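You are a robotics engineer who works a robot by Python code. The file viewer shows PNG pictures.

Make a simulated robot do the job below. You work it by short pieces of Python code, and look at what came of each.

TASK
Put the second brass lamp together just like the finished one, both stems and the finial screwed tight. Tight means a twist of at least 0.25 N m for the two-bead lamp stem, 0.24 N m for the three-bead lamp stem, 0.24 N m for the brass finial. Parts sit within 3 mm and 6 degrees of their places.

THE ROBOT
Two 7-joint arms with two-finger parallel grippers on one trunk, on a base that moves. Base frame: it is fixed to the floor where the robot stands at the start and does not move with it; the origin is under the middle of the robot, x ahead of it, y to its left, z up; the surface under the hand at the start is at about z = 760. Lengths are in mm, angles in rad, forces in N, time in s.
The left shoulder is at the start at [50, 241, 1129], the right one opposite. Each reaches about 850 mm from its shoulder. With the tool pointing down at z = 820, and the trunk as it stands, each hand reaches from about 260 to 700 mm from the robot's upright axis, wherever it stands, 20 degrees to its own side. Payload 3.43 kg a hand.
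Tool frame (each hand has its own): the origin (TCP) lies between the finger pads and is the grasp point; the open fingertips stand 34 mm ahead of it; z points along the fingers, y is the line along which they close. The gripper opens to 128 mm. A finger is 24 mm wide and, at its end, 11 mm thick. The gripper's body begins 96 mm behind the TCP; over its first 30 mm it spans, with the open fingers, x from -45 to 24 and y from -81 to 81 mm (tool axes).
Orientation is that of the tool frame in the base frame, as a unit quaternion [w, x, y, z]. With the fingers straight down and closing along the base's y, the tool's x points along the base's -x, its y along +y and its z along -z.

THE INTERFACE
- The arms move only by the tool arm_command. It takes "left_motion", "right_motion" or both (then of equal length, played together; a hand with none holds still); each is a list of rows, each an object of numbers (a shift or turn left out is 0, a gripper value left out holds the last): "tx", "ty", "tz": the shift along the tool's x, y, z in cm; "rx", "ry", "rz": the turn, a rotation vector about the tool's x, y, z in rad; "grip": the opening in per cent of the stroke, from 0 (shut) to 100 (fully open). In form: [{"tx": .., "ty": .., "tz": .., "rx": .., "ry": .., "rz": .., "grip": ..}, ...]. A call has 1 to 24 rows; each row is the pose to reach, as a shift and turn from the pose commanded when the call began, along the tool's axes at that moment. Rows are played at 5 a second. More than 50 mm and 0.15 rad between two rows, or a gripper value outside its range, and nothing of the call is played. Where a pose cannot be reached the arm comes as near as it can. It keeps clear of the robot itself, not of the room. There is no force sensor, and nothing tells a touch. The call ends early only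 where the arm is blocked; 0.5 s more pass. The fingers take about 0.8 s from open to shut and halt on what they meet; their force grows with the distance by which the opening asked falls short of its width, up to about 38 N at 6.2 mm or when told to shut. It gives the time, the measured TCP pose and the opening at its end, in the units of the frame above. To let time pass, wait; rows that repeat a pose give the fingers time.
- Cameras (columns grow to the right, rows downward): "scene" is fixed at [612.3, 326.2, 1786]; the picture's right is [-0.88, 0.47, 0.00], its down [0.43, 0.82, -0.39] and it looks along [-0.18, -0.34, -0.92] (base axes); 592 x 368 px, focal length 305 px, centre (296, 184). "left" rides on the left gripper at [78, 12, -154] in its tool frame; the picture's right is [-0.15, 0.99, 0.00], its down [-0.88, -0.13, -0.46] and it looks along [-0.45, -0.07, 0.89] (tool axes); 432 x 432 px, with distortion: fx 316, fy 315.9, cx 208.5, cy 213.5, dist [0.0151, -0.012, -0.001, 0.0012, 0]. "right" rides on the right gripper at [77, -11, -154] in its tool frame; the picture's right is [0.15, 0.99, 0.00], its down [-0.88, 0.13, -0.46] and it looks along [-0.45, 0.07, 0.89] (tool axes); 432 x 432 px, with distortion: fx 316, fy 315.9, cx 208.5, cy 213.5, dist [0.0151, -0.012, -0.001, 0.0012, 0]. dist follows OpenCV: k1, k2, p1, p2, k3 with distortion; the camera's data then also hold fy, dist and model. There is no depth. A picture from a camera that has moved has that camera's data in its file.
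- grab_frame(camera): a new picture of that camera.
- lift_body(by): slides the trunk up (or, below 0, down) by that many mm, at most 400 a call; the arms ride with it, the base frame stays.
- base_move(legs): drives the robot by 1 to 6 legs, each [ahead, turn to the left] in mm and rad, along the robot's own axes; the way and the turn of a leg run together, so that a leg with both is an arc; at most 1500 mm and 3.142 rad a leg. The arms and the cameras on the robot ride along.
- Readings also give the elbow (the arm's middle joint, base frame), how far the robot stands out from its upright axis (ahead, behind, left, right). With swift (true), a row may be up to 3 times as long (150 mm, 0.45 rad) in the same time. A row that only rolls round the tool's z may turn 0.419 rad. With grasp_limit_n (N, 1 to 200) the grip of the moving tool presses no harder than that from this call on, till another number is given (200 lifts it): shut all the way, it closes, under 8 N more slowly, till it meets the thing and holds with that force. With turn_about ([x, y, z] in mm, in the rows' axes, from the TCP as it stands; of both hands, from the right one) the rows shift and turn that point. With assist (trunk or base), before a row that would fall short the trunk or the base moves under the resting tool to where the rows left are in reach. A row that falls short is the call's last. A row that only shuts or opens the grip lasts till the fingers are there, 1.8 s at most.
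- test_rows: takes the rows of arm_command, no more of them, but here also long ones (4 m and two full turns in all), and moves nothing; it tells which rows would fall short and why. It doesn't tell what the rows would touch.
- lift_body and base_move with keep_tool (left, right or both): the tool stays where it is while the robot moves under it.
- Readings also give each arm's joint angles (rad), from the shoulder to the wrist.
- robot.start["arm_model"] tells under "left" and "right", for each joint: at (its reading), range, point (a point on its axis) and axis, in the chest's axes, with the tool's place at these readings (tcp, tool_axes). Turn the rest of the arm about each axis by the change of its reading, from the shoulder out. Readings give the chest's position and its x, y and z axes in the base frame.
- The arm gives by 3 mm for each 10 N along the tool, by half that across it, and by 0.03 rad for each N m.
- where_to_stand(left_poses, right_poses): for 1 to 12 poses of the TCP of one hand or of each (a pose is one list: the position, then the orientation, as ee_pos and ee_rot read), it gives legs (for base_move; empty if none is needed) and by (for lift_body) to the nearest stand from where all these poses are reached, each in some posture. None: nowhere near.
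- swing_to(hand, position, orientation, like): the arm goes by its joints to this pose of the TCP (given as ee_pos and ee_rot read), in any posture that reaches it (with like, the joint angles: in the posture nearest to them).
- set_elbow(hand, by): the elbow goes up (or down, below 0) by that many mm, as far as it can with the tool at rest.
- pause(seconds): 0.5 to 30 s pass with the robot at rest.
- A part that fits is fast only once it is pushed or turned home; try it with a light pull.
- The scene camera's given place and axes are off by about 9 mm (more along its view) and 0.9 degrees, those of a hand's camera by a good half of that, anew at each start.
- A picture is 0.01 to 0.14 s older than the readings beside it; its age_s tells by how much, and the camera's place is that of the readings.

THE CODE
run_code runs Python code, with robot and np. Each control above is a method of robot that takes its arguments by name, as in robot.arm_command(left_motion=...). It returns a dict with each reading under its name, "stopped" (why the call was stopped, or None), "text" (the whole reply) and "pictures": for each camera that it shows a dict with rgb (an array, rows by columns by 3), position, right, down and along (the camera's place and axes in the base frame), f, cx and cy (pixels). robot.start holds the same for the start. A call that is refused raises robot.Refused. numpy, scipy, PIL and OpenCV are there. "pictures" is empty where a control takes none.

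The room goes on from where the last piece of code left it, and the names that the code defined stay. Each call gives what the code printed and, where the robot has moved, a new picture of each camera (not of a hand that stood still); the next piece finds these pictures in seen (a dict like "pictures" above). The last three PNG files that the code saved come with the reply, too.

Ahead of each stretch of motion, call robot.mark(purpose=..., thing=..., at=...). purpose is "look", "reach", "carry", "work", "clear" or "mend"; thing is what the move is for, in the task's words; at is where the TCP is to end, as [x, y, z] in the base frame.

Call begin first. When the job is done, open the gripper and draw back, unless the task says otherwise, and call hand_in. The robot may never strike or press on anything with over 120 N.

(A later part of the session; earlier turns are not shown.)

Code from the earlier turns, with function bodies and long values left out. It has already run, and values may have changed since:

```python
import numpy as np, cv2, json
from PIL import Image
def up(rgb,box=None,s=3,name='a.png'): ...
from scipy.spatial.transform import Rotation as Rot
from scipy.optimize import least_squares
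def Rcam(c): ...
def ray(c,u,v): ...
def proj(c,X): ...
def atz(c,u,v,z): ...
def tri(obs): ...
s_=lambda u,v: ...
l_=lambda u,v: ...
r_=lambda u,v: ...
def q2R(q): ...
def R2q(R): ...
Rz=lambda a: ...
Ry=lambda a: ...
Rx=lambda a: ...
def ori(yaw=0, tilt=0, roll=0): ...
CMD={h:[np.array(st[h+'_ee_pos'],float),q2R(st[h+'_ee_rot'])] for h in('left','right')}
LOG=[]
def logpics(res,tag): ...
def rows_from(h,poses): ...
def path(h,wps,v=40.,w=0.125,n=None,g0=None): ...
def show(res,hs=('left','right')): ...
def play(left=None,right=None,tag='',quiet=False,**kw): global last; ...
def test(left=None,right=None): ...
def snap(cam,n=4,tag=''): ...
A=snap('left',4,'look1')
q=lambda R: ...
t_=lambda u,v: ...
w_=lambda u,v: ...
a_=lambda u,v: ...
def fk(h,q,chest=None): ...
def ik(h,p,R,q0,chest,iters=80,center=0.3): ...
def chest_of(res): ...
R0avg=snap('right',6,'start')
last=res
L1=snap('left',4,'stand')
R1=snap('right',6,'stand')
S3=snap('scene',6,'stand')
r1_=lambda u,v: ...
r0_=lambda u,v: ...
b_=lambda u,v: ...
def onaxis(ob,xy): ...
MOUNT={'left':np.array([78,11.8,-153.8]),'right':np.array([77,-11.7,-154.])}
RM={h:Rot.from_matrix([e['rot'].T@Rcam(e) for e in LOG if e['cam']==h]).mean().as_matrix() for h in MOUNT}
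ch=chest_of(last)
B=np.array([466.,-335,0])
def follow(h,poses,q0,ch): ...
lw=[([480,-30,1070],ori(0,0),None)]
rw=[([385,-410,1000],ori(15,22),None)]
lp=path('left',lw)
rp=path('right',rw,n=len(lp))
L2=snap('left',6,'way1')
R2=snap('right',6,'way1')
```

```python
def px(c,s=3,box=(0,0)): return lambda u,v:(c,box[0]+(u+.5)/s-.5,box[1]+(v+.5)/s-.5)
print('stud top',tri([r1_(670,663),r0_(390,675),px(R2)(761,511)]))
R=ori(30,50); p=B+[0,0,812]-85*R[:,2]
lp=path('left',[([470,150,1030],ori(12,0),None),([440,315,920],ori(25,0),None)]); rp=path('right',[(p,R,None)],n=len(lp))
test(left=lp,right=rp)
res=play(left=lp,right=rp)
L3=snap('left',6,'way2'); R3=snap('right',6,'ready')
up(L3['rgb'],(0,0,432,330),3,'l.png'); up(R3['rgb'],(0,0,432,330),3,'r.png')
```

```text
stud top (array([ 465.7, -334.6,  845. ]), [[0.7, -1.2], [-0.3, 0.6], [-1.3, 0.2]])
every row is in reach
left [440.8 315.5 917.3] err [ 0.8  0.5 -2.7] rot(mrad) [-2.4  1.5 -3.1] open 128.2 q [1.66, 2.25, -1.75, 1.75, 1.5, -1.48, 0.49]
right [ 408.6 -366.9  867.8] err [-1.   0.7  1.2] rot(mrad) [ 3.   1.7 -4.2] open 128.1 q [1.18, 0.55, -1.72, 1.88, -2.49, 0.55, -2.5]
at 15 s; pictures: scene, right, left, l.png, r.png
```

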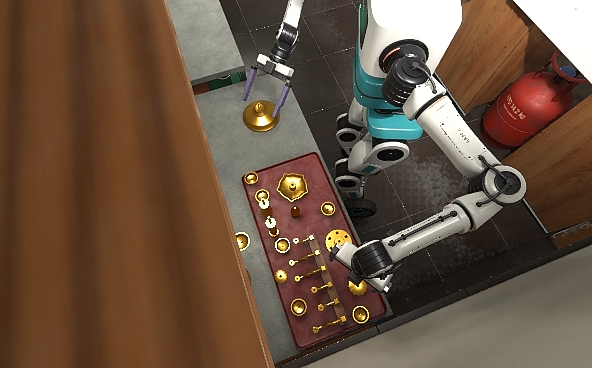

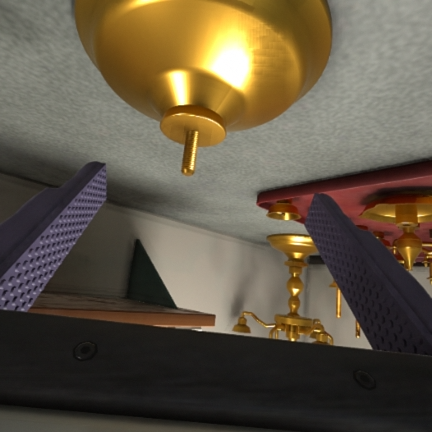

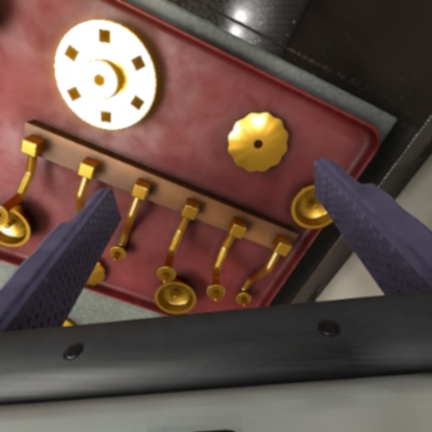

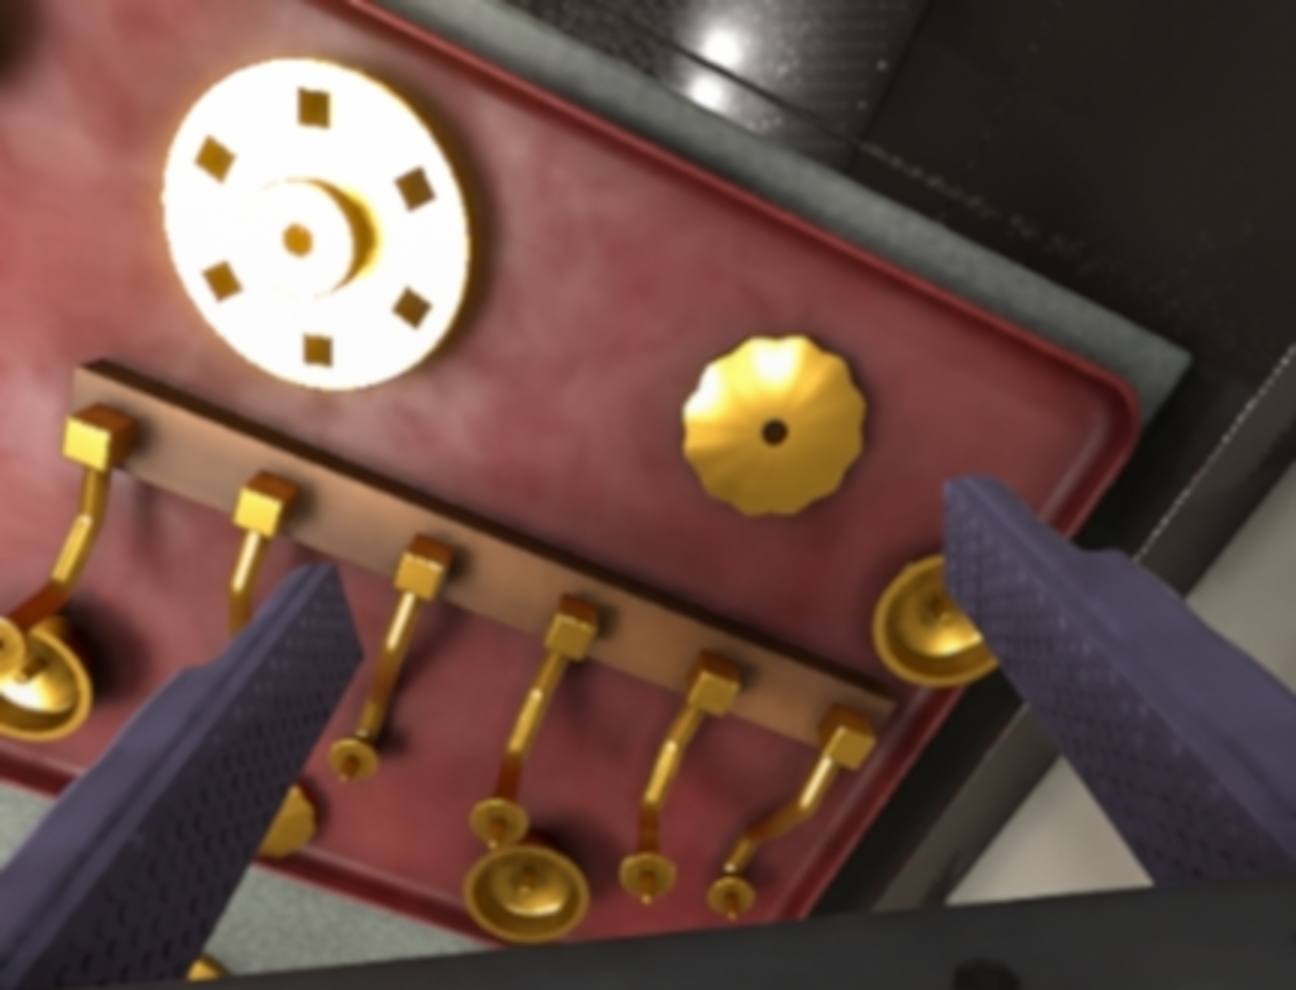

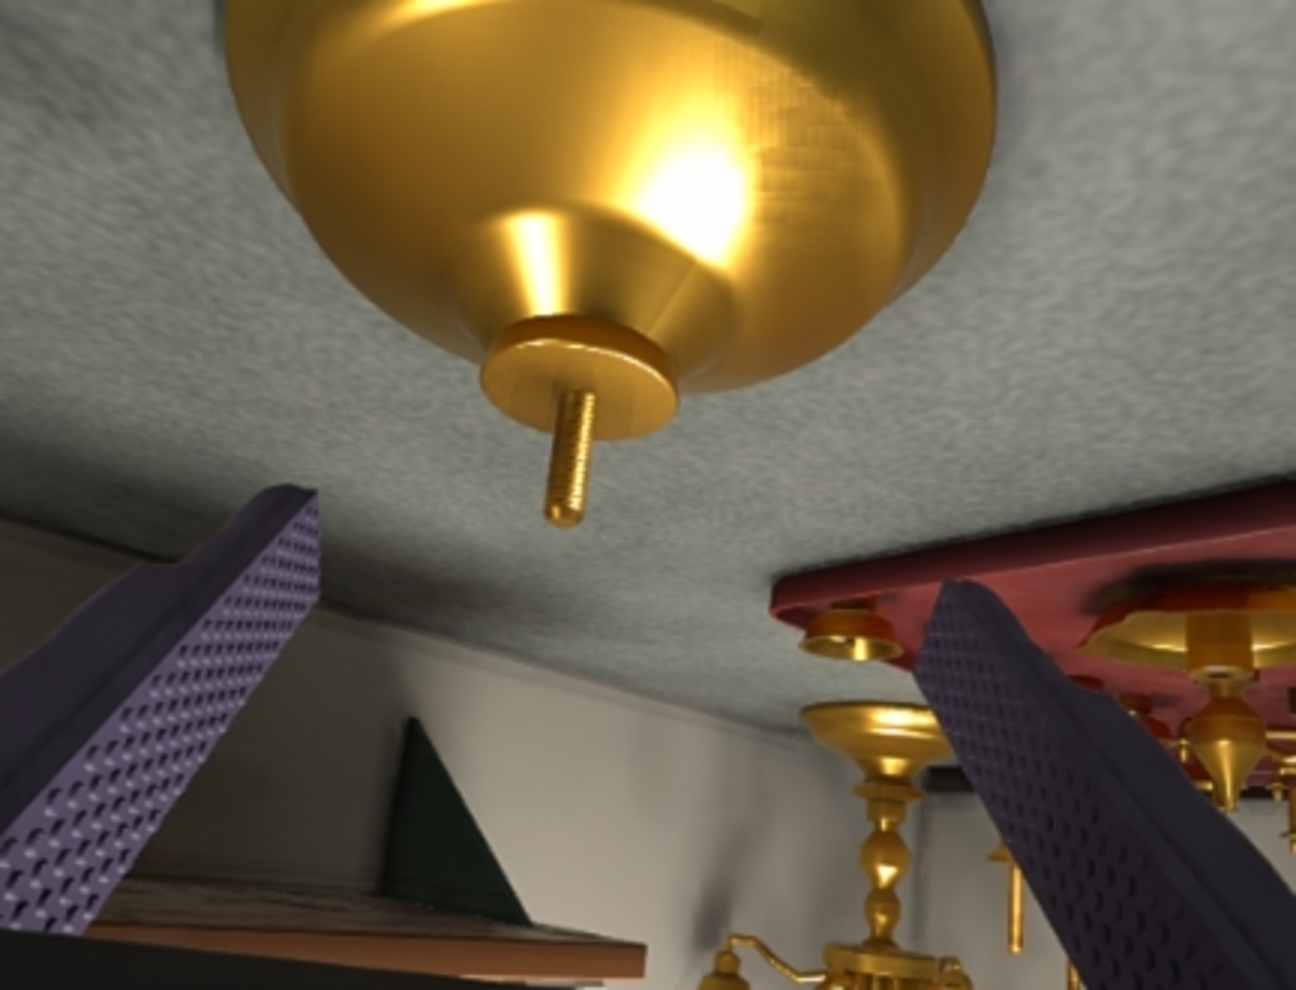

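```python
S4=snap('scene',6,'way2')
a=np.hstack([S3['rgb'][40:190,200:330],S4['rgb'][40:190,200:330]]); up(a,None,5,'s.png')
print(proj(R3,[465.7,-334.6,845])*3, proj(R2,[465.7,-334.6,845])*3)
print('stud now at z=845',atz(*px(R3)(563,515),845),'neck',atz(*px(R3)(579,390),818))
print('scene stud',proj(S4,[465.7,-334.6,845]))
print(res['text'])
```

```text
[[614.7 611.7]] [[756.  510.5]]
stud now at z=845 [ 416.4 -380.6  845. ] neck [ 418.8 -379.4  818. ]
scene stud [[247.4 119.2]]
time_s: 14.8
left_ee_pos: [440.8, 315.5, 917.3]
left_ee_rot: [-0.001, -0.215, 0.977, -0.001]
left_opening: 128.2
left_joint angles: [1.663, 2.253, -1.747, 1.752, 1.499, -1.48, 0.494]
left_elbow: [140.0, 313.8, 1181.9]
right_ee_pos: [408.6, -366.9, 867.8]
right_ee_rot: [0.408, -0.232, 0.876, 0.11]
right_opening: 128.1
right_joint angles: [1.182, 0.552, -1.724, 1.876, -2.489, 0.553, -2.501]
right_elbow: [43.9, -661.5, 1092.2]
left joints allow a turn about the tool's z of: [3.491, -2.443]
right joints allow a turn about the tool's z of: [4.538, -1.222]
trunk travel left (down, up): [-369.0, 32.0]
robot x, y, heading: [-8.7, -174.6, -0.551]
stands out: [538.0, 280.0, 708.0, 447.0]
chest position: [-7.9, -174.2, 1202.7]
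chest axes: [[0.851, -0.5252, 0.0], [0.5252, 0.851, 0.0001], [-0.0001, -0.0001, 1.0]]
at 15 s; pictures: s.png
```

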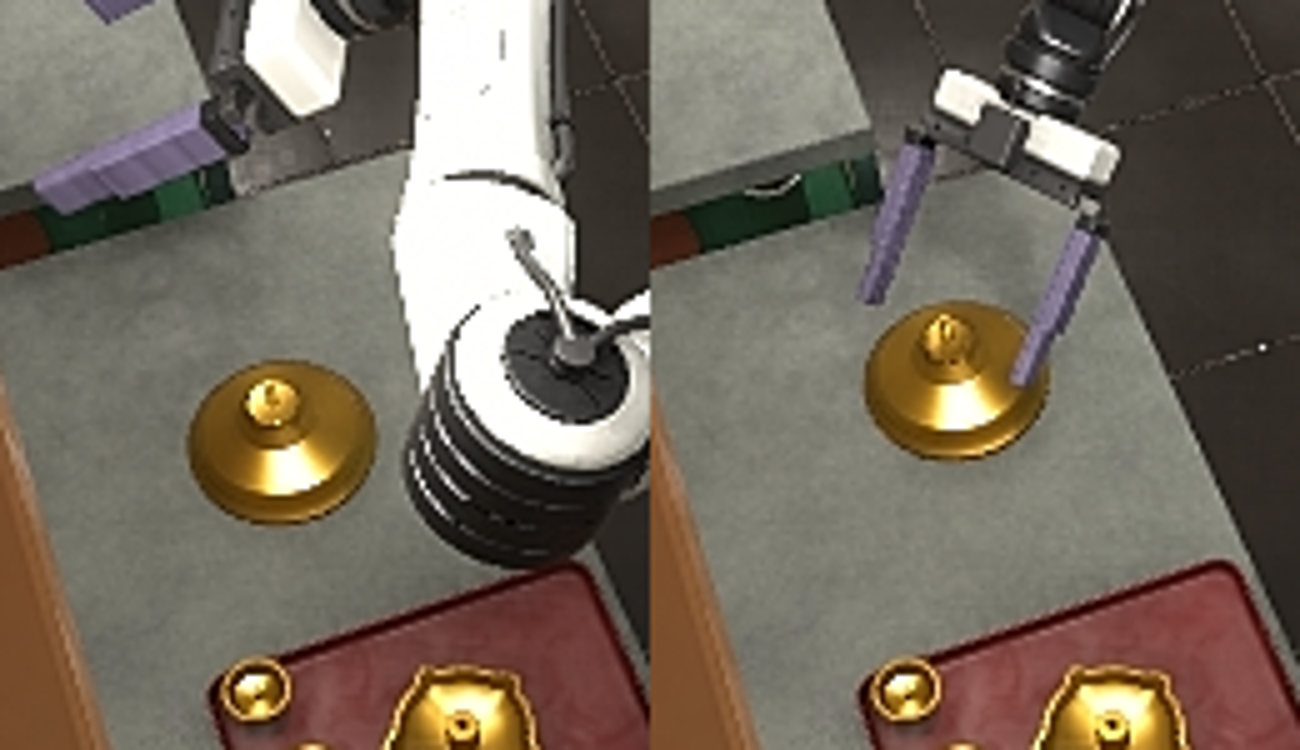

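```python
d=np.abs(S4['rgb'].astype(int)-S3['rgb'].astype(int)).max(2)
up(np.hstack([S4['rgb'][90:368,210:410],np.repeat(np.clip(d*3,0,255).astype(np.uint8)[90:368,210:410,None],3,2)]),None,3,'s.png')
for i,e in enumerate(LOG): e['id']=i; print(i,e['cam'],e['tag'])
# ortho-rectified view of a horizontal plane
def ortho(c,z,x0,x1,y0,y1,res=1.0,img=None):
    xs=np.arange(x1,x0,-res); ys=np.arange(y1,y0,-res)
    X,Y=np.meshgrid(xs,ys,indexing='ij'); Pts=np.stack([X.ravel(),Y.ravel(),np.full(X.size,z)],1)
    uv=proj(c,Pts).reshape(*X.shape,2).astype(np.float32)
    dep=((Pts-c['position'])@Rcam(c))[:,2].reshape(X.shape); uv[dep<50]=-100
    return cv2.remap(c['rgb'] if img is None else img,uv[...,0],uv[...,1],cv2.INTER_CUBIC)
ims=[ortho(c,762,250,700,-550,480,1.0) for c in (LOG[2],L2,L3)]
Image.fromarray(np.vstack(ims)).save('o1.png')
ims=[ortho(c,762,250,700,-550,480,1.0) for c in (R0avg,R2,R3)]
Image.fromarray(np.vstack(ims)).save('o2.png')
```

```text
0 scene start
1 right start
2 left start
3 left look1
4 scene look1
5 right start
6 left stand
7 right stand
8 scene stand
9 left way1
10 right way1
11 left way2
12 right ready
13 scene way2
at 15 s; pictures: s.png, o1.png, o2.png
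```

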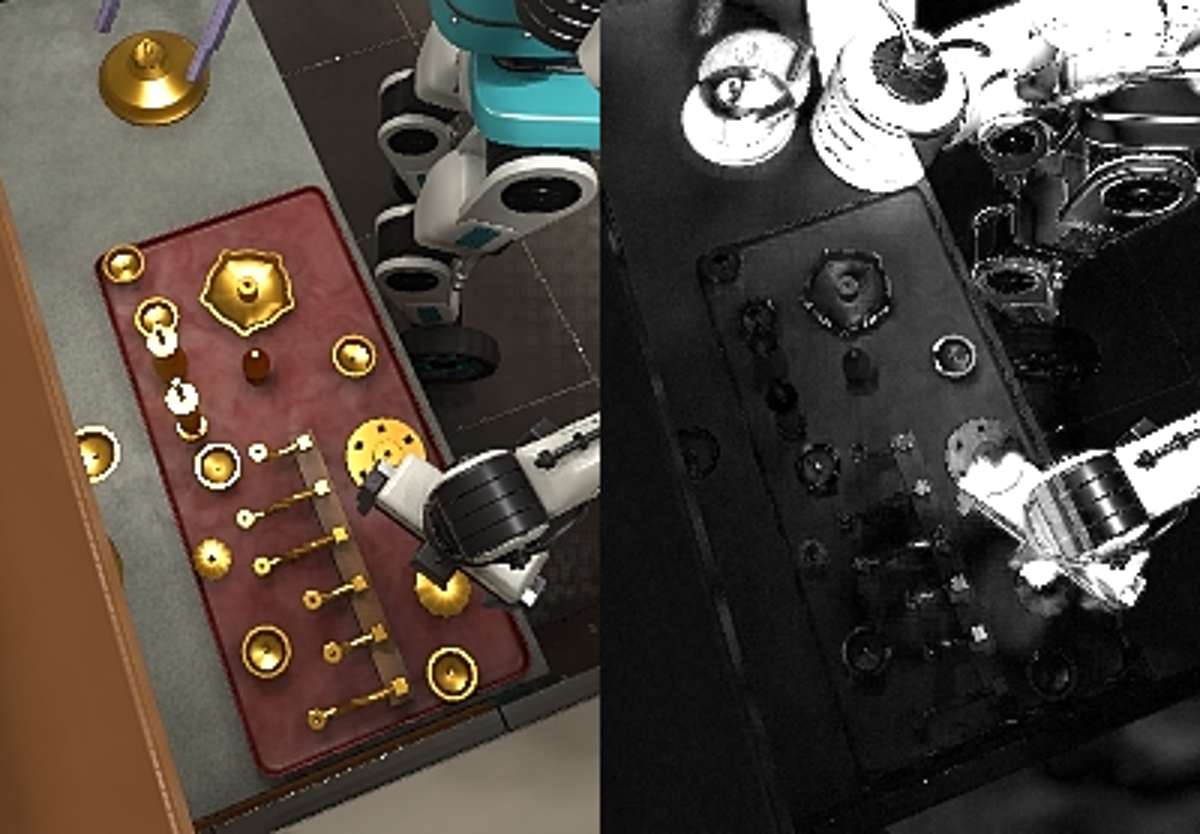

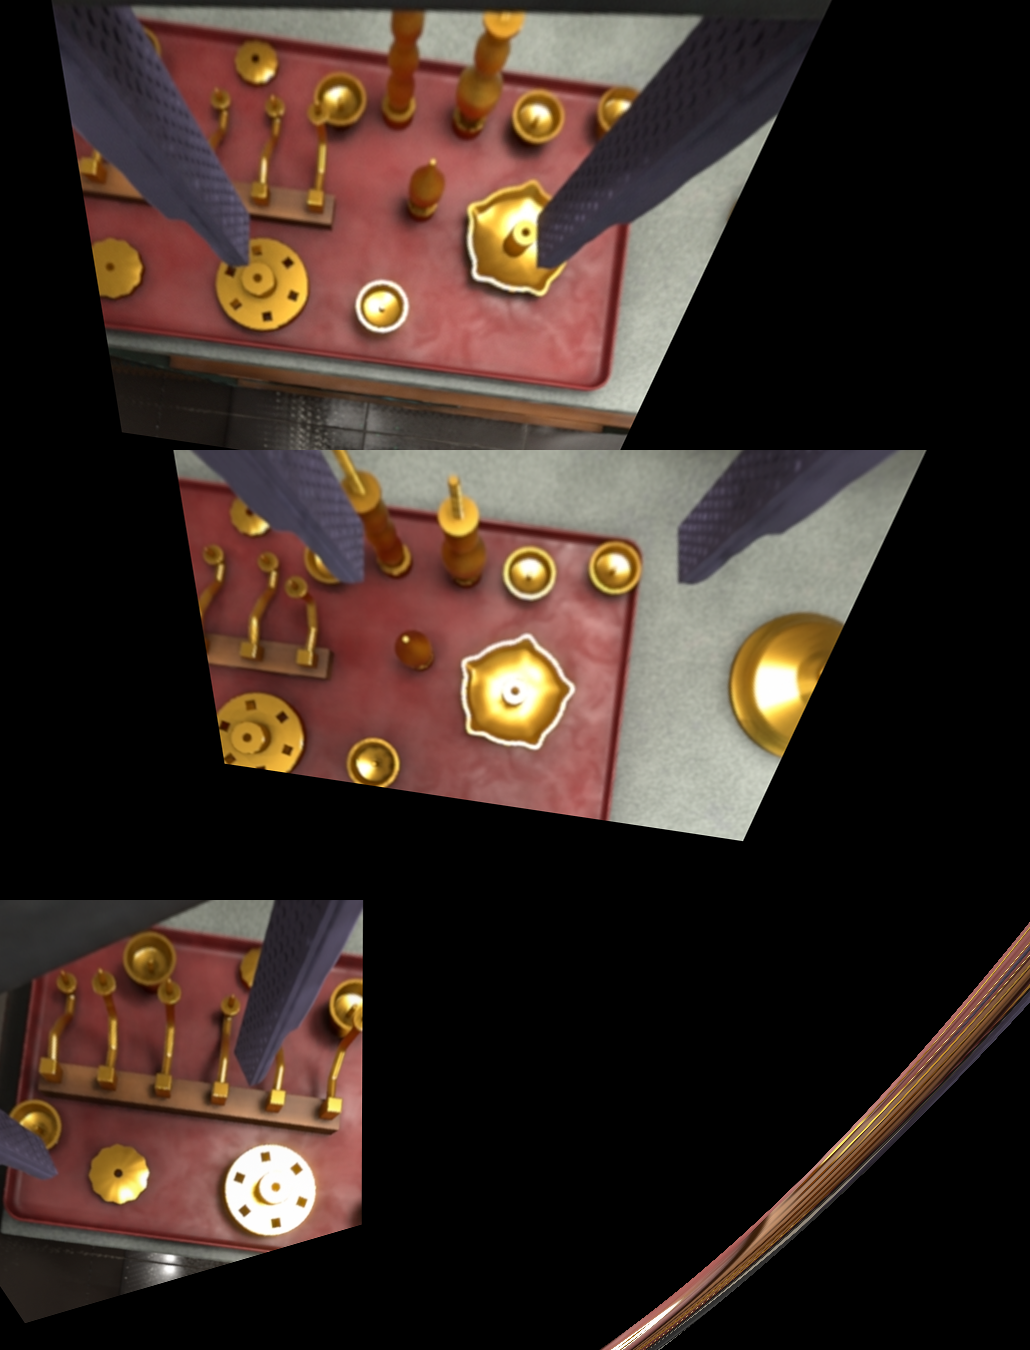

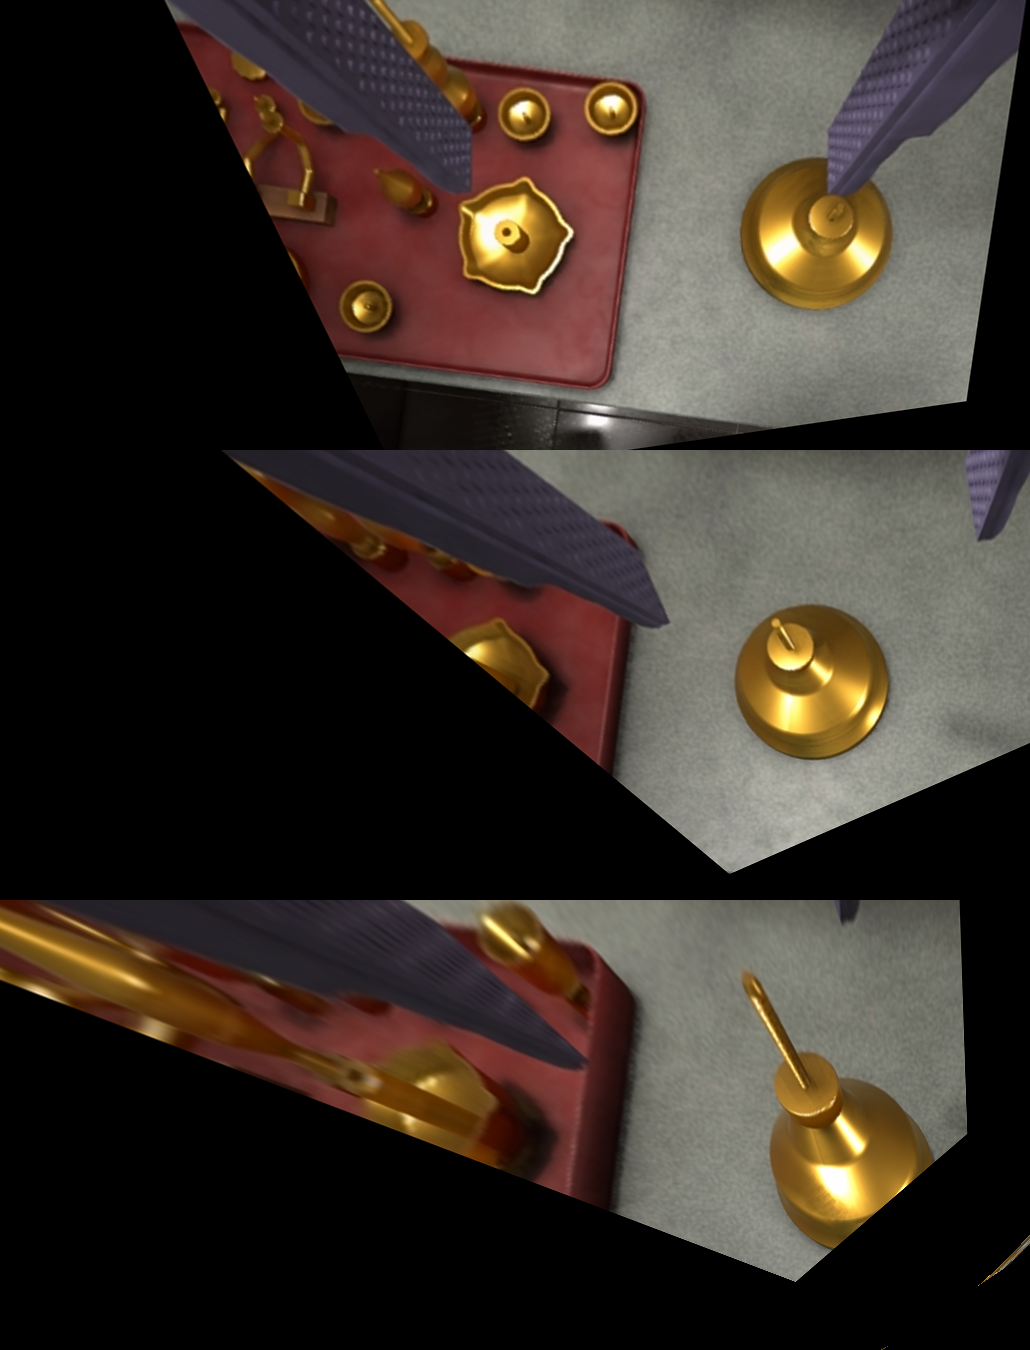

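```python
def crop(c,box,s,grid=10,gain=1.0):
    im=Image.fromarray(np.clip(c['rgb']*gain,0,255).astype(np.uint8)).crop(box); im=im.resize((im.width*s,im.height*s),Image.BICUBIC); a=np.array(im)
    if grid:
        for u in range((box[0]//grid+1)*grid,box[2],grid):
            x=int((u-box[0]+.5)*s); a[:8,x]=(0,255,255); a[-8:,x]=(0,255,255); cv2.putText(a,str(u),(x-12,20),0,0.4,(0,255,255),1)
        for v in range((box[1]//grid+1)*grid,box[3],grid):
            y=int((v-box[1]+.5)*s); a[y,:8]=(0,255,255); a[y,-8:]=(0,255,255); cv2.putText(a,str(v),(10,y+4),0,0.4,(0,255,255),1)
    return a
def sv(a,n): Image.fromarray(a).save(n)
sv(np.vstack([np.hstack([crop(A,(80,175,140,235),10),crop(A,(300,145,360,205),10)]),np.hstack([crop(R2,(65,150,125,210),10),crop(R1,(290,180,350,240),10)])]),'f.png')
for h,e in(('left',A),('right',R2)):
    c=dict(e); c['position']=MOUNT[h]; M=RM[h]; c['right'],c['down'],c['along']=M.T
    print(h,proj(c,[[10,-64,34],[-10,-64,34],[10,64,34],[-10,64,34]]).tolist())
```

```text
left [[107.44832672217777, 188.62788477226601], [116.16932084034332, 215.95324725464582], [309.27855701141743, 160.21242321777663], [309.33559133577046, 190.02796779327474]]
right [[108.0209486514143, 158.53704067315292], [107.97455999023016, 188.4246104283871], [310.1560156875173, 186.80355728776505], [301.3807505057111, 214.28660028307442]]
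at 15 s; pictures: f.png
```

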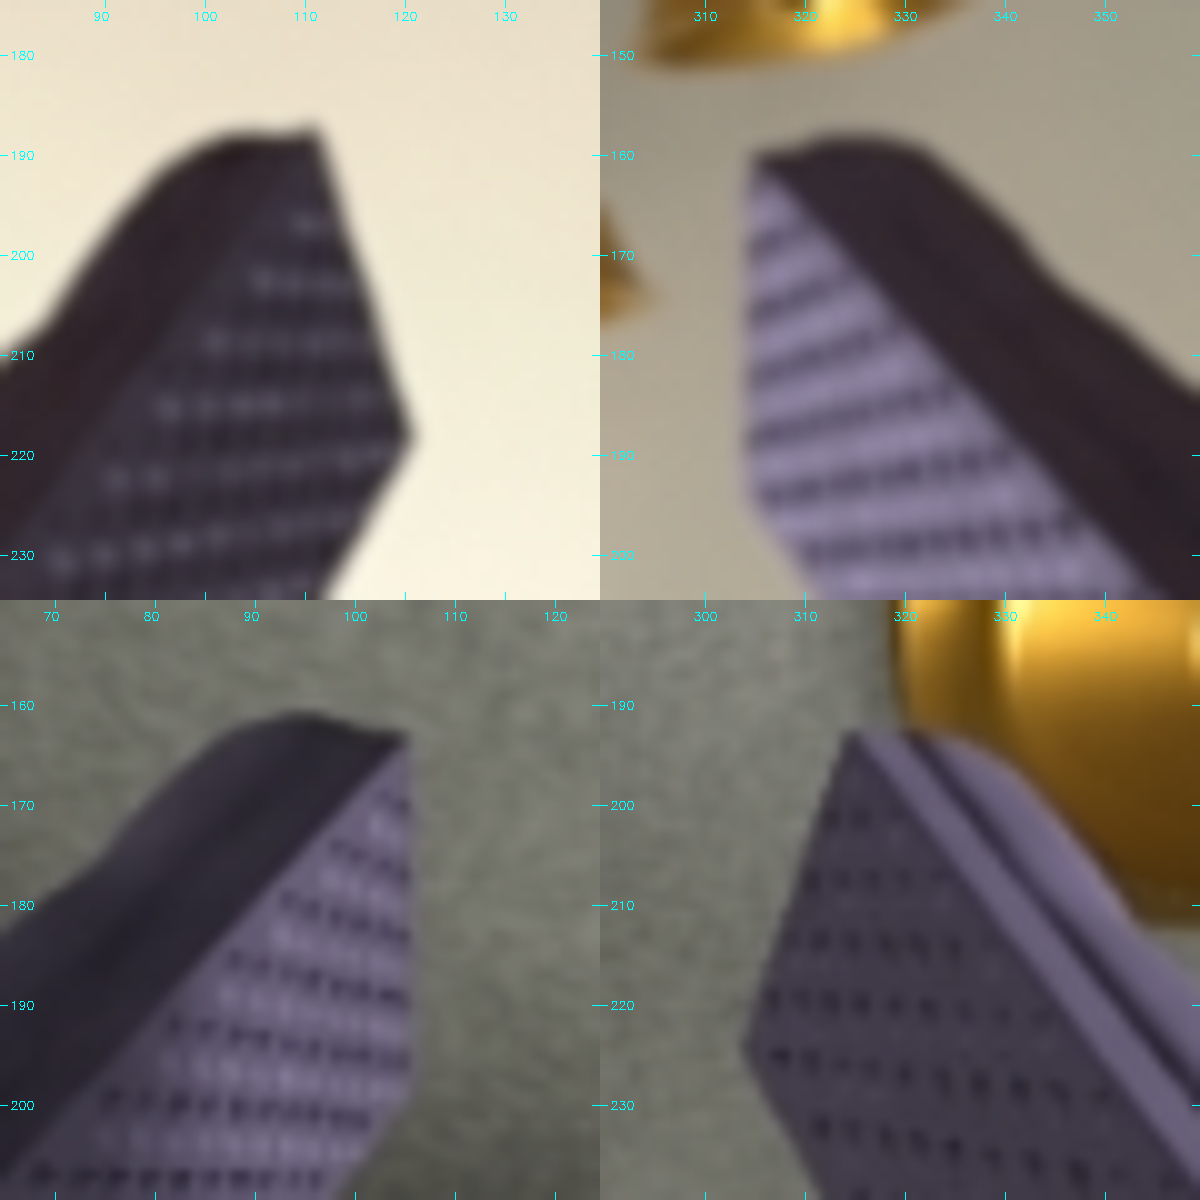

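```python
from scipy.ndimage import gaussian_filter, binary_erosion, minimum_filter
from scipy.sparse import lil_matrix
FC={'left':[(111.4,186.6),(121.2,218.3),(314.3,159.3),(314.2,195.3)],'right':[(105.6,162.7),(105.6,199.3),(313.8,192.5),(303.5,224.3)]}
HE={'left':np.zeros(6),'right':np.zeros(6)}   # mount correction: mm, mrad (tool axes)
ZC,ZT=760.,763.
def rv(v): return Rot.from_rotvec(np.asarray(v)/1000).as_matrix()
def prior(e):
    h=e['cam']; Rc=Rcam(e)@RM[h].T; pc=e['position']-Rc@MOUNT[h]
    return (pc+e['pos'])/2,Rot.from_matrix([Rc,e['rot']]).mean().as_matrix()
def tool(e,d=None):
    if 'pr' not in e: e['pr']=prior(e)
    d=e.get('d',np.zeros(6)) if d is None else d
    return e['pr'][0]+d[:3], rv(d[3:])@e['pr'][1]
def mk(h,p,R,he=None,e=None):
    he=HE[h] if he is None else he
    M=R@rv(he[3:])@RM[h]
    c=dict(f=316.,fy=315.9,cx=208.5,cy=213.5,dist=A['dist'],position=p+R@(MOUNT[h]+he[:3]),right=M[:,0],down=M[:,1],along=M[:,2],cam=h)
    if e is not None: c['rgb']=e['rgb']; c['id']=e.get('id')
    return c
def C(e): return mk(e['cam'],*tool(e),e=e)
def TC(e): return mk(e['cam'],np.zeros(3),np.eye(3),e=e)   # camera in the tool frame
KK=np.array([[316.,0,208.5],[0,315.9,213.5],[0,0,1]])
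def und(uv): 
    x=cv2.undistortPoints(np.asarray(uv,float).reshape(-1,1,2),KK,np.array(A['dist'])).reshape(-1,2); return np.c_[x,np.ones(len(x))]
def classes(e):
    if 'cls' in e: return e['cls']
    a=cv2.GaussianBlur(e['rgb'].astype(np.float32),(0,0),1.0); r,g,b=a[...,0],a[...,1],a[...,2]
    gray=(np.abs(r-g)<0.10*g+3)&(g-b>-0.035*g-1)&(g-b<0.17*g+3)&(g>62)&(g<245)
    red=(r>1.35*g)&(b>0.8*g)&(r>60)
    vv,uu=np.mgrid[:432,:432]; lim=(330-uu*0.088 if e['cam']=='left' else 308+uu*0.105)-5
    ok=(vv<lim)&(uu>2)&(uu<429)&(vv>2)
    e['cls']=[binary_erosion(m&ok,iterations=4).astype(np.float32) for m in(gray,red)]
    return e['cls']
X0,X1,Y0,Y1=250,800,-570,470
def orth(e,k):
    c=C(e); z=(ZC,ZT)[k]
    xs=np.arange(X0,X1,1.); ys=np.arange(Y0,Y1,1.); X,Y=np.meshgrid(xs,ys,indexing='ij'); Pts=np.stack([X.ravel(),Y.ravel(),np.full(X.size,z)],1)
    pc=(Pts-c['position'])@Rcam(c); bad=(pc[:,2]<50)|(np.hypot(pc[:,0],pc[:,1])>1.05*pc[:,2])
    dist=np.linalg.norm(pc,axis=1); foot=pc[:,2]/316*dist/(c['position'][2]-z); bad|=foot>2.6
    uv=proj(c,Pts); uv[bad]=-100; uv=uv.reshape(*X.shape,2).astype(np.float32)
    g=np.log(e['rgb'].astype(np.float32).mean(2)+5)
    im=cv2.remap(g,uv[...,0],uv[...,1],cv2.INTER_CUBIC); m=cv2.remap(classes(e)[k],uv[...,0],uv[...,1],cv2.INTER_LINEAR)>0.99
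    m&=(0.989*X-0.147*Y>310)
    mf=m.astype(np.float32); s1,s2=((1.0,4.),(1.3,7.))[k]
    f=lambda s:cv2.GaussianBlur(im*mf,(0,0),s)/(cv2.GaussianBlur(mf,(0,0),s)+1e-4)
    return ((f(s1)-f(s2))*mf).astype(np.float32),m
def match(e1,e2,O,sr=9,thr=(0.55,0.75)):
    out=[]
    for k in (0,1):
        (a,ma),(b,mb)=O[e1['id']][k],O[e2['id']][k]; hw=(18,22)[k]
        both=ma&mb
        if both.sum()<1000: continue
        fr=cv2.blur(both.astype(np.float32),(2*hw+1,2*hw+1)); z=(ZC,ZT)[k]; loc=[]
        for i in range(hw+sr,a.shape[0]-hw-sr,22):
            for j in range(hw+sr,a.shape[1]-hw-sr,22):
                if fr[i,j]<0.8: continue
                t=a[i-hw:i+hw+1,j-hw:j+hw+1]; w=b[i-hw-sr:i+hw+sr+1,j-hw-sr:j+hw+sr+1]
                r=cv2.matchTemplate(w,t,cv2.TM_CCOEFF_NORMED); pi,pj=np.unravel_index(r.argmax(),r.shape)
                if r.max()<thr[k] or min(pi,pj)<1 or max(pi,pj)>2*sr-1: continue
                n=r[pi-1:pi+2,pj-1:pj+2]; gx=(n[2,1]-n[0,1])/2; gy=(n[1,2]-n[1,0])/2
                H=np.array([[n[2,1]+n[0,1]-2*n[1,1],(n[2,2]+n[0,0]-n[2,0]-n[0,2])/4],[0,n[1,2]+n[1,0]-2*n[1,1]]]); H[1,0]=H[0,1]
                if np.linalg.eigvalsh(H).max()>-0.015: continue
                d=-np.linalg.solve(H,[gx,gy])+[pi-sr,pj-sr]
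                loc.append((i,j,d[0],d[1],r.max()))
        if len(loc)>=3:
            loc=np.array(loc)
            if len(loc)>30: loc=loc[np.sort(np.random.RandomState(0).choice(len(loc),30,replace=False))]
            p1=np.c_[X0+loc[:,0],Y0+loc[:,1],np.full(len(loc),z)]; p2=p1+np.c_[loc[:,2:4],np.zeros(len(loc))]
            out.append((e1['id'],e2['id'],k,und(proj(C(e1),p1)),und(proj(C(e2),p2))))
            if VERB: print(e1['id'],e2['id'],k,len(loc),'ncc %.2f'%loc[:,4].mean(),np.median(loc[:,2:4],0),loc[:,2:4].std(0))
    return out
VERB=True
views=[2,5,7,9,10,11,12,3]
O={i:[orth(LOG[i],k) for k in(0,1)] for i in views}
MT=[]
for a in range(len(views)):
    for b in range(a+1,len(views)): MT+=match(LOG[views[a]],LOG[views[b]],O,sr=12)
```

```text
2 5 0 4 ncc 0.66 [  3.6 -10.6] [0.5 0.3]
2 5 1 8 ncc 0.83 [ 2.3 -7. ] [0.8 2.1]
2 9 0 12 ncc 0.88 [ 2.5 -2.8] [0.3 0.3]
2 9 1 12 ncc 0.87 [ 1.3 -0.8] [0.8 0.9]
2 10 0 11 ncc 0.81 [ 6.2 -6.4] [1.4 0.8]
2 12 0 4 ncc 0.77 [ 4.6 -2. ] [1.  0.9]
5 7 0 30 ncc 0.87 [ 3.1 -0.6] [0.1 0.1]
5 9 0 30 ncc 0.88 [-4.8  8.9] [2.4 1.3]
5 9 1 11 ncc 0.82 [-2.4  5.9] [1.  1.3]
5 10 0 30 ncc 0.86 [1.  4.3] [1. 1.]
5 12 0 24 ncc 0.80 [0.1 8.2] [1.4 2.5]
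7 9 0 11 ncc 0.87 [-4.  10.4] [1.5 0.3]
7 10 0 30 ncc 0.91 [-2.3  3.6] [0.6 1.2]
7 12 0 13 ncc 0.77 [-3.8  8.2] [1.2 0.9]
9 10 0 30 ncc 0.87 [ 4.3 -4.6] [2.9 2.2]
9 12 0 14 ncc 0.80 [ 1.4 -0.9] [1.3 1.6]
10 12 0 30 ncc 0.88 [-0.1  2.8] [1.  2.1]
at 15 s; pictures: none, as the robot has not moved
```

```python
p3=lambda u,v:((u+.5)/3-.5,(v+.5)/3-.5)
MP={'hubhole':{2:p3(925,457),9:p3(1229,82),11:p3(298,239)},
'collar':{2:p3(1260,433),11:p3(774,432)},'dishhole':{2:p3(377,625),9:p3(611,299),5:p3(903,504)},
'block1':{2:p3(808,631),9:p3(1075,305),11:p3(88,447)},'block2':{2:p3(922,628),9:p3(1200,301),11:p3(259,513)},
'fintip':{2:p3(586,722),9:p3(855,378),5:p3(1090,632)},'small':{2:p3(931,838),9:p3(1165,575)},
'oldstud':{7:r1_(670,663)[1:],5:r0_(390,675)[1:],10:p3(761,511)},
'stud2':{9:p3(779,679),3:(431-p3(1197,1193)[0],431-p3(1197,1193)[1])}}
so={2:[(902,375),(976,392),(986,463),(927,513),(859,498),(845,431)],9:[(1133,65),(1139,151),(1210,169),(1282,104),(1281,15)],11:[(314,107),(415,188),(411,307),(317,350),(222,282),(215,159)]}
ref=[atz(C(LOG[11]),*p3(*u),780) for u in so[11]]
for i,l in so.items():
    for u in l:
        X=atz(C(LOG[i]),*p3(*u),780); k=int(np.argmin([np.linalg.norm(X-r) for r in ref])); MP.setdefault('sock%d'%k,{})[i]=p3(*u)
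PRE={2,3,5}; G=np.zeros(3); FT=np.array([12.,34.])
def camRP(e,d,he,g):
    p,R=tool(e,d); h=e['cam']
    if e['id'] in PRE: Rg=Rz(g[2]/1000); p=Rg@p+[g[0],g[1],0]; R=Rg@R
    return p+R@(MOUNT[h]+he[:3]),R@rv(he[3:])@RM[h]
def BA(free,fix_he=False,use=None,verbose=True):
    global ZC,ZT,G,FT
    free=list(free); names=[n for n,o in MP.items() if len(o)>1 and any(i in free for i in o)]
    mts=[m for m in MT if m[0] in free or m[1] in free]
    ids=sorted(set(free)|{i for n in names for i in MP[n]}|{m[k] for m in mts for k in(0,1)})
    ob={n:{i:und([uv])[0] for i,uv in MP[n].items()} for n in names}; fc={h:und(FC[h]) for h in FC}
    g0=np.r_[HE['left'],HE['right'],ZC,ZT,G,FT]
    x0=np.r_[np.concatenate([LOG[i].get('d',np.zeros(6)) for i in free]),[] if fix_he else g0]
    def f(x,parts=False):
        g=g0 if fix_he else x[6*len(free):]; he={'left':g[:6],'right':g[6:12]}; ds={i:x[6*k:6*k+6] for k,i in enumerate(free)}
        cam={i:camRP(LOG[i],ds.get(i),he[LOG[i]['cam']],g[14:17]) for i in ids}
        rm=[]
        for i,j,k,a,b in mts:
            z=g[12+k]; o1,R1_=cam[i]; o2,R2_=cam[j]; d1=a@R1_.T; d2=b@R2_.T
            r=(o1+d1*((z-o1[2])/d1[:,2])[:,None]-o2-d2*((z-o2[2])/d2[:,2])[:,None])[:,:2]
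            rm.append(r.ravel()/(0.35,0.7)[k])
        rp=[];XP={}
        for n in names:
            Am=np.zeros((3,3));bb=np.zeros(3)
            for i,u in ob[n].items():
                d=cam[i][1]@u; d/=np.linalg.norm(d); M=np.eye(3)-np.outer(d,d); Am+=M; bb+=M@cam[i][0]
            X=np.linalg.solve(Am,bb); XP[n]=X
            for i,u in ob[n].items():
                pc=cam[i][1].T@(X-cam[i][0]); rp.append((pc[:2]/pc[2]-u[:2])*316/0.4)
        rf=[]
        for h in FC:
            w,zz=g[17:19]; Pf=np.array([[w,-64.1,zz],[-w,-64.1,zz],[w,64.1,zz],[-w,64.1,zz]]); pc=(Pf-MOUNT[h]-he[h][:3])@(rv(he[h][3:])@RM[h])
            rf.append(((pc[:,:2]/pc[:,2:]-fc[h][:,:2])*316/0.4).ravel())
        pr=[x[:6*len(free)]/np.tile([.7,.7,.7,1.3,1.3,1.3],len(free)),g[:12]/np.tile([3.5,3.5,3.5,7,7,7],2),g[14:17]/[3,3,5],(g[17:19]-[12,34])/[.5,.4]]
        cat=lambda l:np.concatenate(l) if len(l) else np.zeros(0)
        if parts: return cat(rm),cat(rp),cat(rf),cat(pr),XP
        rob=lambda r:np.sign(r)*np.sqrt(2*4*(np.sqrt(1+r*r/4)-1))
        return np.r_[rob(cat(rm)),rob(cat(rp)),cat(rf),cat(pr)]
    s=least_squares(f,x0,diff_step=None,x_scale=1.0,max_nfev=25)
    for k,i in enumerate(free): LOG[i]['d']=s.x[6*k:6*k+6].copy()
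    if not fix_he:
        g=s.x[6*len(free):]; HE['left'],HE['right']=g[:6].copy(),g[6:12].copy(); ZC,ZT=g[12:14]; G=g[14:17].copy(); FT=g[17:19].copy()
    rm,rp,rf,pr,XP=f(s.x,True)
    if verbose:
        rms=lambda r:round(float(np.sqrt(np.mean(r**2))),2) if len(r) else None
        print('rms match',rms(rm),'pts',rms(rp),'fing',rms(rf),'prior',rms(pr))
        if not fix_he:
            sd=np.sqrt(np.diag(np.linalg.inv(s.jac.T@s.jac)))[6*len(free):]
            print('HE',HE,'Z %.2f %.2f'%(ZC,ZT),'G',G,'FT',FT); print('sd',sd)
    return XP
def C(e):
    o,M=camRP(e,None,HE[e['cam']],G)
    return dict(f=316.,fy=315.9,cx=208.5,cy=213.5,dist=A['dist'],position=o,right=M[:,0],down=M[:,1],along=M[:,2],cam=e['cam'],rgb=e['rgb'],id=e.get('id'))
import time; t=time.time()
XP=BA(views); print(time.time()-t)
VERB=False
O={i:[orth(LOG[i],k) for k in(0,1)] for i in views}
MT=[]
for a in range(len(views)):
    for b in range(a+1,len(views)): MT+=match(LOG[views[a]],LOG[views[b]],O,sr=5)
print([(m[0],m[1],m[2],len(m[3])) for m in MT])
XP=BA(views)
for n,X in XP.items(): print(n,X)
def audit(ids):
    for i in ids:
        e=LOG[i]; p,R=tool(e); Rc=Rcam(e)@RM[e['cam']].T; pc=e['position']-Rc@MOUNT[e['cam']]
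        dv=lambda Q:Rot.from_matrix(R@Q.T).as_rotvec()*1000
        print(i,e['cam'],'vs ee',p-e['pos'],dv(e['rot']),'vs cam',p-pc,dv(Rc),'vs cmd',p-e['cmd'][0],dv(e['cmd'][1]))
audit(views)
```

```text
rms match 0.45 pts 0.37 fing 0.88 prior 0.61
HE {'left': array([ 1.4,  0.2, -0.6, 15.8,  0.5, -2. ]), 'right': array([ 2.2, -0.9,  6.2, -0.8,  1.2, -2.6])} Z 758.78 762.86 G [-0.3 -0.7  0.8] FT [11.8 33.5]
sd [0.3 0.4 0.5 1.5 1.5 1.2 0.2 0.3 0.5 0.9 0.9 1.  0.6 0.7 0.6 0.8 1.1 0.1 0.4]
2.0503532886505127
[(2, 5, 0, 12), (2, 5, 1, 7), (2, 9, 0, 12), (2, 9, 1, 18), (2, 10, 0, 11), (2, 12, 0, 4), (5, 7, 0, 30), (5, 9, 0, 30), (5, 9, 1, 11), (5, 10, 0, 30), (5, 12, 0, 25), (7, 9, 0, 16), (7, 10, 0, 30), (7, 12, 0, 10), (9, 10, 0, 30), (9, 12, 0, 17), (10, 12, 0, 30)]
rms match 0.64 pts 0.38 fing 0.88 prior 0.61
HE {'left': array([ 1.5,  0.2, -0.5, 16. ,  0. , -1.9]), 'right': array([ 2.2, -0.9,  6.1, -0.8,  1.4, -2.6])} Z 758.70 763.00 G [-0.3 -0.7  0.7] FT [11.8 33.5]
sd [0.3 0.3 0.5 1.4 1.5 1.2 0.2 0.3 0.5 0.9 0.9 1.  0.6 0.7 0.6 0.8 1.1 0.1 0.4]
hubhole [410.  208.4 792.7]
collar [425.8 354.4 774.4]
dishhole [453.7 -40.1 795.9]
block1 [485.2 155.5 793.3]
block2 [491.1 207.2 793.2]
fintip [491.4  53.4 840.3]
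small [627.  215.4 776.9]
oldstud [ 463.5 -333.8  839.7]
stud2 [574.8   6.9 925.4]
sock0 [378.4 203.2 776.1]
sock1 [390.  233.6 777.1]
sock2 [421.4 238.4 777.8]
sock3 [441.5 213.3 777.1]
sock4 [430.4 183.7 776.9]
sock5 [398.8 178.6 776.7]
2 left vs ee [-0.5 -0.3  0. ] [ 0.4  0.4 -1.2] vs cam [0.2 0.4 0.7] [-1.3 -1.5  0.7] vs cmd [-0.5 -0.3  0. ] [ 0.4  0.4 -1.2]
5 right vs ee [0.5 0.3 1. ] [-0.8 -1.1 -0.1] vs cam [0.9 0.6 0.7] [ 0.2 -1.   0.4] vs cmd [0.5 0.3 1. ] [-0.8 -1.1 -0.1]
7 right vs ee [ 0.4  0.4 -0.1] [ 1.1 -0.4  1. ] vs cam [-0.1  1.2  0.2] [-0.7  0.6 -0.1] vs cmd [-167.9 -352.4   70.4] [  -3.3   -1.4 -552. ]
9 left vs ee [-0.   0.7  1.3] [-0.3  1.5  0. ] vs cam [-0.3 -0.5  0.8] [ 0.8 -1.2 -0.6] vs cmd [-0.1 -0.3  0.1] [-0.3  1.5  0. ]
10 right vs ee [ 0.1 -0.4 -1.3] [-1.5  1.3 -0.3] vs cam [ 0.   0.2 -0.2] [ 1.7 -0.   0.3] vs cmd [-0.4 -1.2 -0.2] [ 1.4 -4.  -0.2]
11 left vs ee [-0.6 -0.2 -1. ] [-0.8  1.1  0.5] vs cam [ 0.7 -0.5 -0.3] [ 1.1 -0.9 -0.7] vs cmd [ 0.2  0.3 -3.7] [-3.1  2.7 -2.6]
12 right vs ee [-0.  -1.1 -1.1] [-1.1  1.1 -0. ] vs cam [-0.2  0.2  0.2] [-0.4 -1.4  0.3] vs cmd [-1.  -0.4  0.1] [ 1.8  2.8 -4.2]
3 left vs ee [-0.3 -0.4  0.6] [-0.6  0.1 -0.9] vs cam [-0.9 -0.6 -1.4] [0.4 0.7 0.2] vs cmd [ 0.7 -0.7  0.4] [ 0.4  0.1 -2.6]
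at 15 s; pictures: none, as the robot has not moved
```

```python
from scipy.ndimage import map_coordinates
def topview(c,X,half=40,res=0.1,z=None):
    X=np.array(X,float); z=X[2] if z is None else z
    return ortho(c,z,X[0]-half,X[0]+half,X[1]-half,X[1]+half,res)
c=C(L3); Xc=XP['collar']
th=np.radians(np.arange(0,360,2)); rr=np.arange(20,36,0.1)
Pts=np.stack([Xc[0]+np.outer(np.cos(th),rr),Xc[1]+np.outer(np.sin(th),rr),np.full((len(th),len(rr)),770.)],-1)
uv=proj(c,Pts.reshape(-1,3)); ye=c['rgb'][...,1].astype(float)-c['rgb'][...,2]*0.6
pr=map_coordinates(ye,[uv[:,1],uv[:,0]],order=3).reshape(len(th),-1); re=rr[np.argmin(np.gradient(pr,axis=1),1)]
F=np.fft.rfft(re)/len(th); print('mean r',F[0].real,'centre off',2*F[1].real,-2*F[1].imag,'lobes',np.argmax(np.abs(F[3:30]))+3,2*abs(F[12]),'lobe at',np.degrees(-np.angle(F[12]))/12)
sv(topview(c,Xc,40,0.1,770),'a.png')
c=C(R3); sv(crop(c,(140,85,250,190),9),'b.png')
print(atz(c,*p3(563,514),839.7),atz(c,*p3(579,390),813))
print(tri([(C(R1),)+r1_(605,608)[1:],(C(R0avg),)+r0_(442,625)[1:],(C(R2),)+p3(759,464)]))
```

```text
mean r 28.38333333333345 centre off 0.2696077208238145 0.20152215112038627 lobes 12 0.7065022145063202 lobe at 3.533140586552859
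[ 418.  -380.1  839.7] [ 420.5 -378.8  813. ]
(array([ 463.2, -333.7,  813. ]), [[-0.2, -0.0], [0.0, 0.0], [0.2, 0.2]])
at 15 s; pictures: a.png, b.png
```

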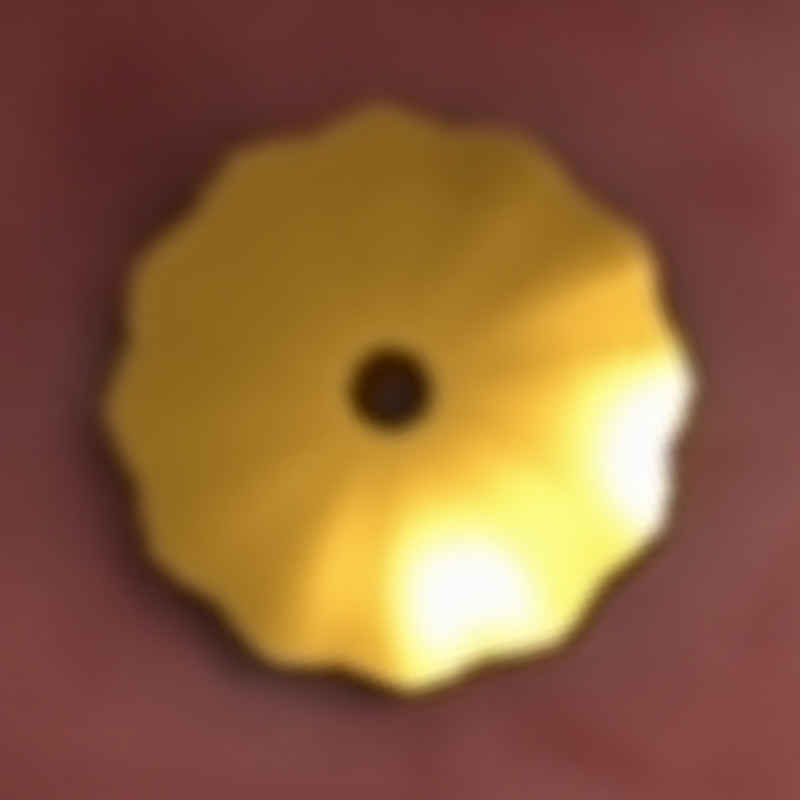

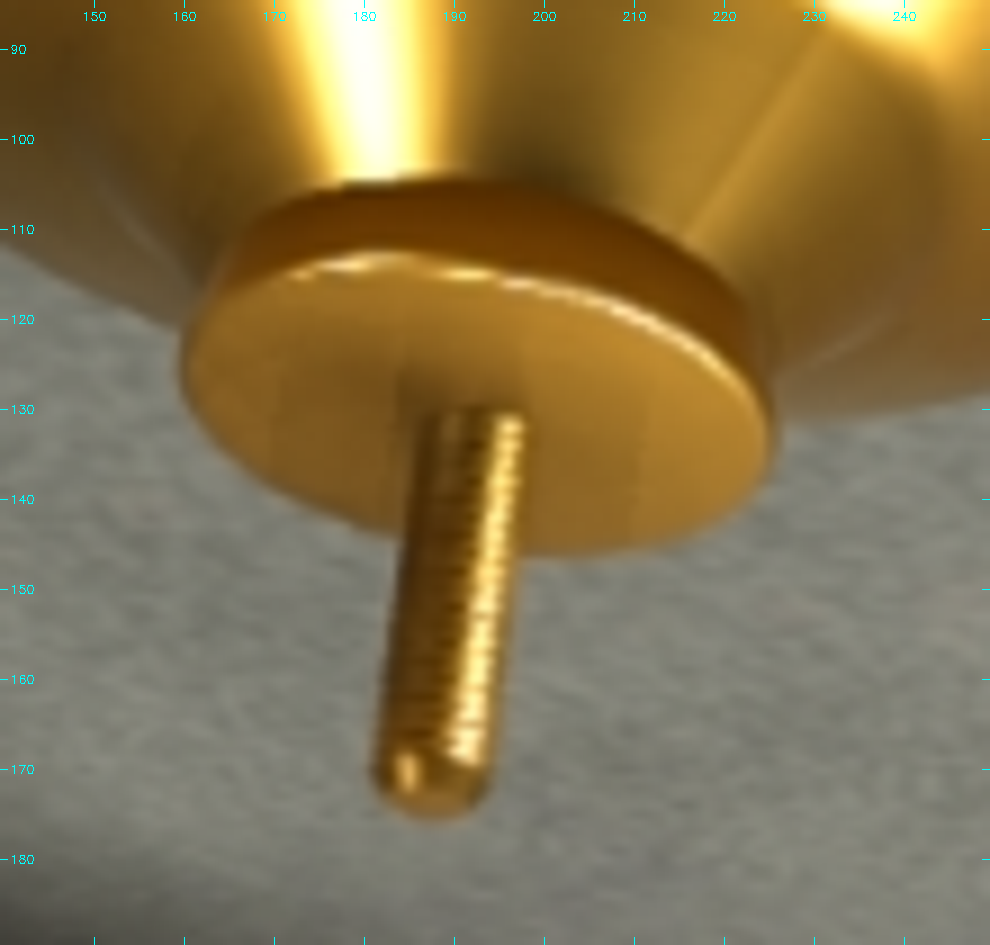

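```python
def reg(e,refs=None,verbose=False):
    """refine one picture's pose against earlier ones by texture"""
    global MT
    O[e['id']]=[orth(e,k) for k in(0,1)]
    cand=[i for i in (refs or list(O)) if i!=e['id']]
    sc=[(sum((O[i][k][1]&O[e['id']][k][1]).sum() for k in(0,1)),i) for i in cand]
    new=[]
    for s_,i in sorted(sc,reverse=True)[:4]:
        if s_>1500: new+=match(LOG[i],e,O,sr=5)
    MT=[m for m in MT if m[1]!=e['id']]+new
    if new or any(e['id'] in o for o in MP.values()): BA([e['id']],fix_he=True,verbose=verbose)
    print('reg',e['id'],[(m[0],m[2],len(m[3])) for m in new]); audit([e['id']])
    return C(e)
Xc=np.array([426.0,354.6,0]); Rg=ori(18.5)
robot.mark(purpose='reach',thing='large fluted collar',at=[426,354.6,799])
res=play(left=path('left',[(Xc+[-1,-3,865],Rg,80),(Xc+[0,0,825],Rg,74)],v=30))
L4=snap('left',5,'collar pre'); c=reg(L4)
up(L4['rgb'],(60,60,380,330),3,'l.png')
print(proj(c,[426,354.6,774.4]))
```

```text
left [428.5 352.8 824.5] err [ 2.5 -1.8 -0.5] rot(mrad) [0.  0.  0.5] open 74.2 q [1.73, 2.23, -2.04, 1.57, 1.47, -1.23, 0.25]
reg 14 [(11, 1, 5)]
14 left vs ee [-0.8  1.4 -1. ] [-0.2  1.1  1.3] vs cam [0.1 0.5 0.2] [ 0.8 -0.9 -1.1] vs cmd [ 1.7 -0.4 -1.5] [-0.2  1.1  1.8]
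[[213.9 179.6]]
at 17 s; pictures: scene, left, l.png
```

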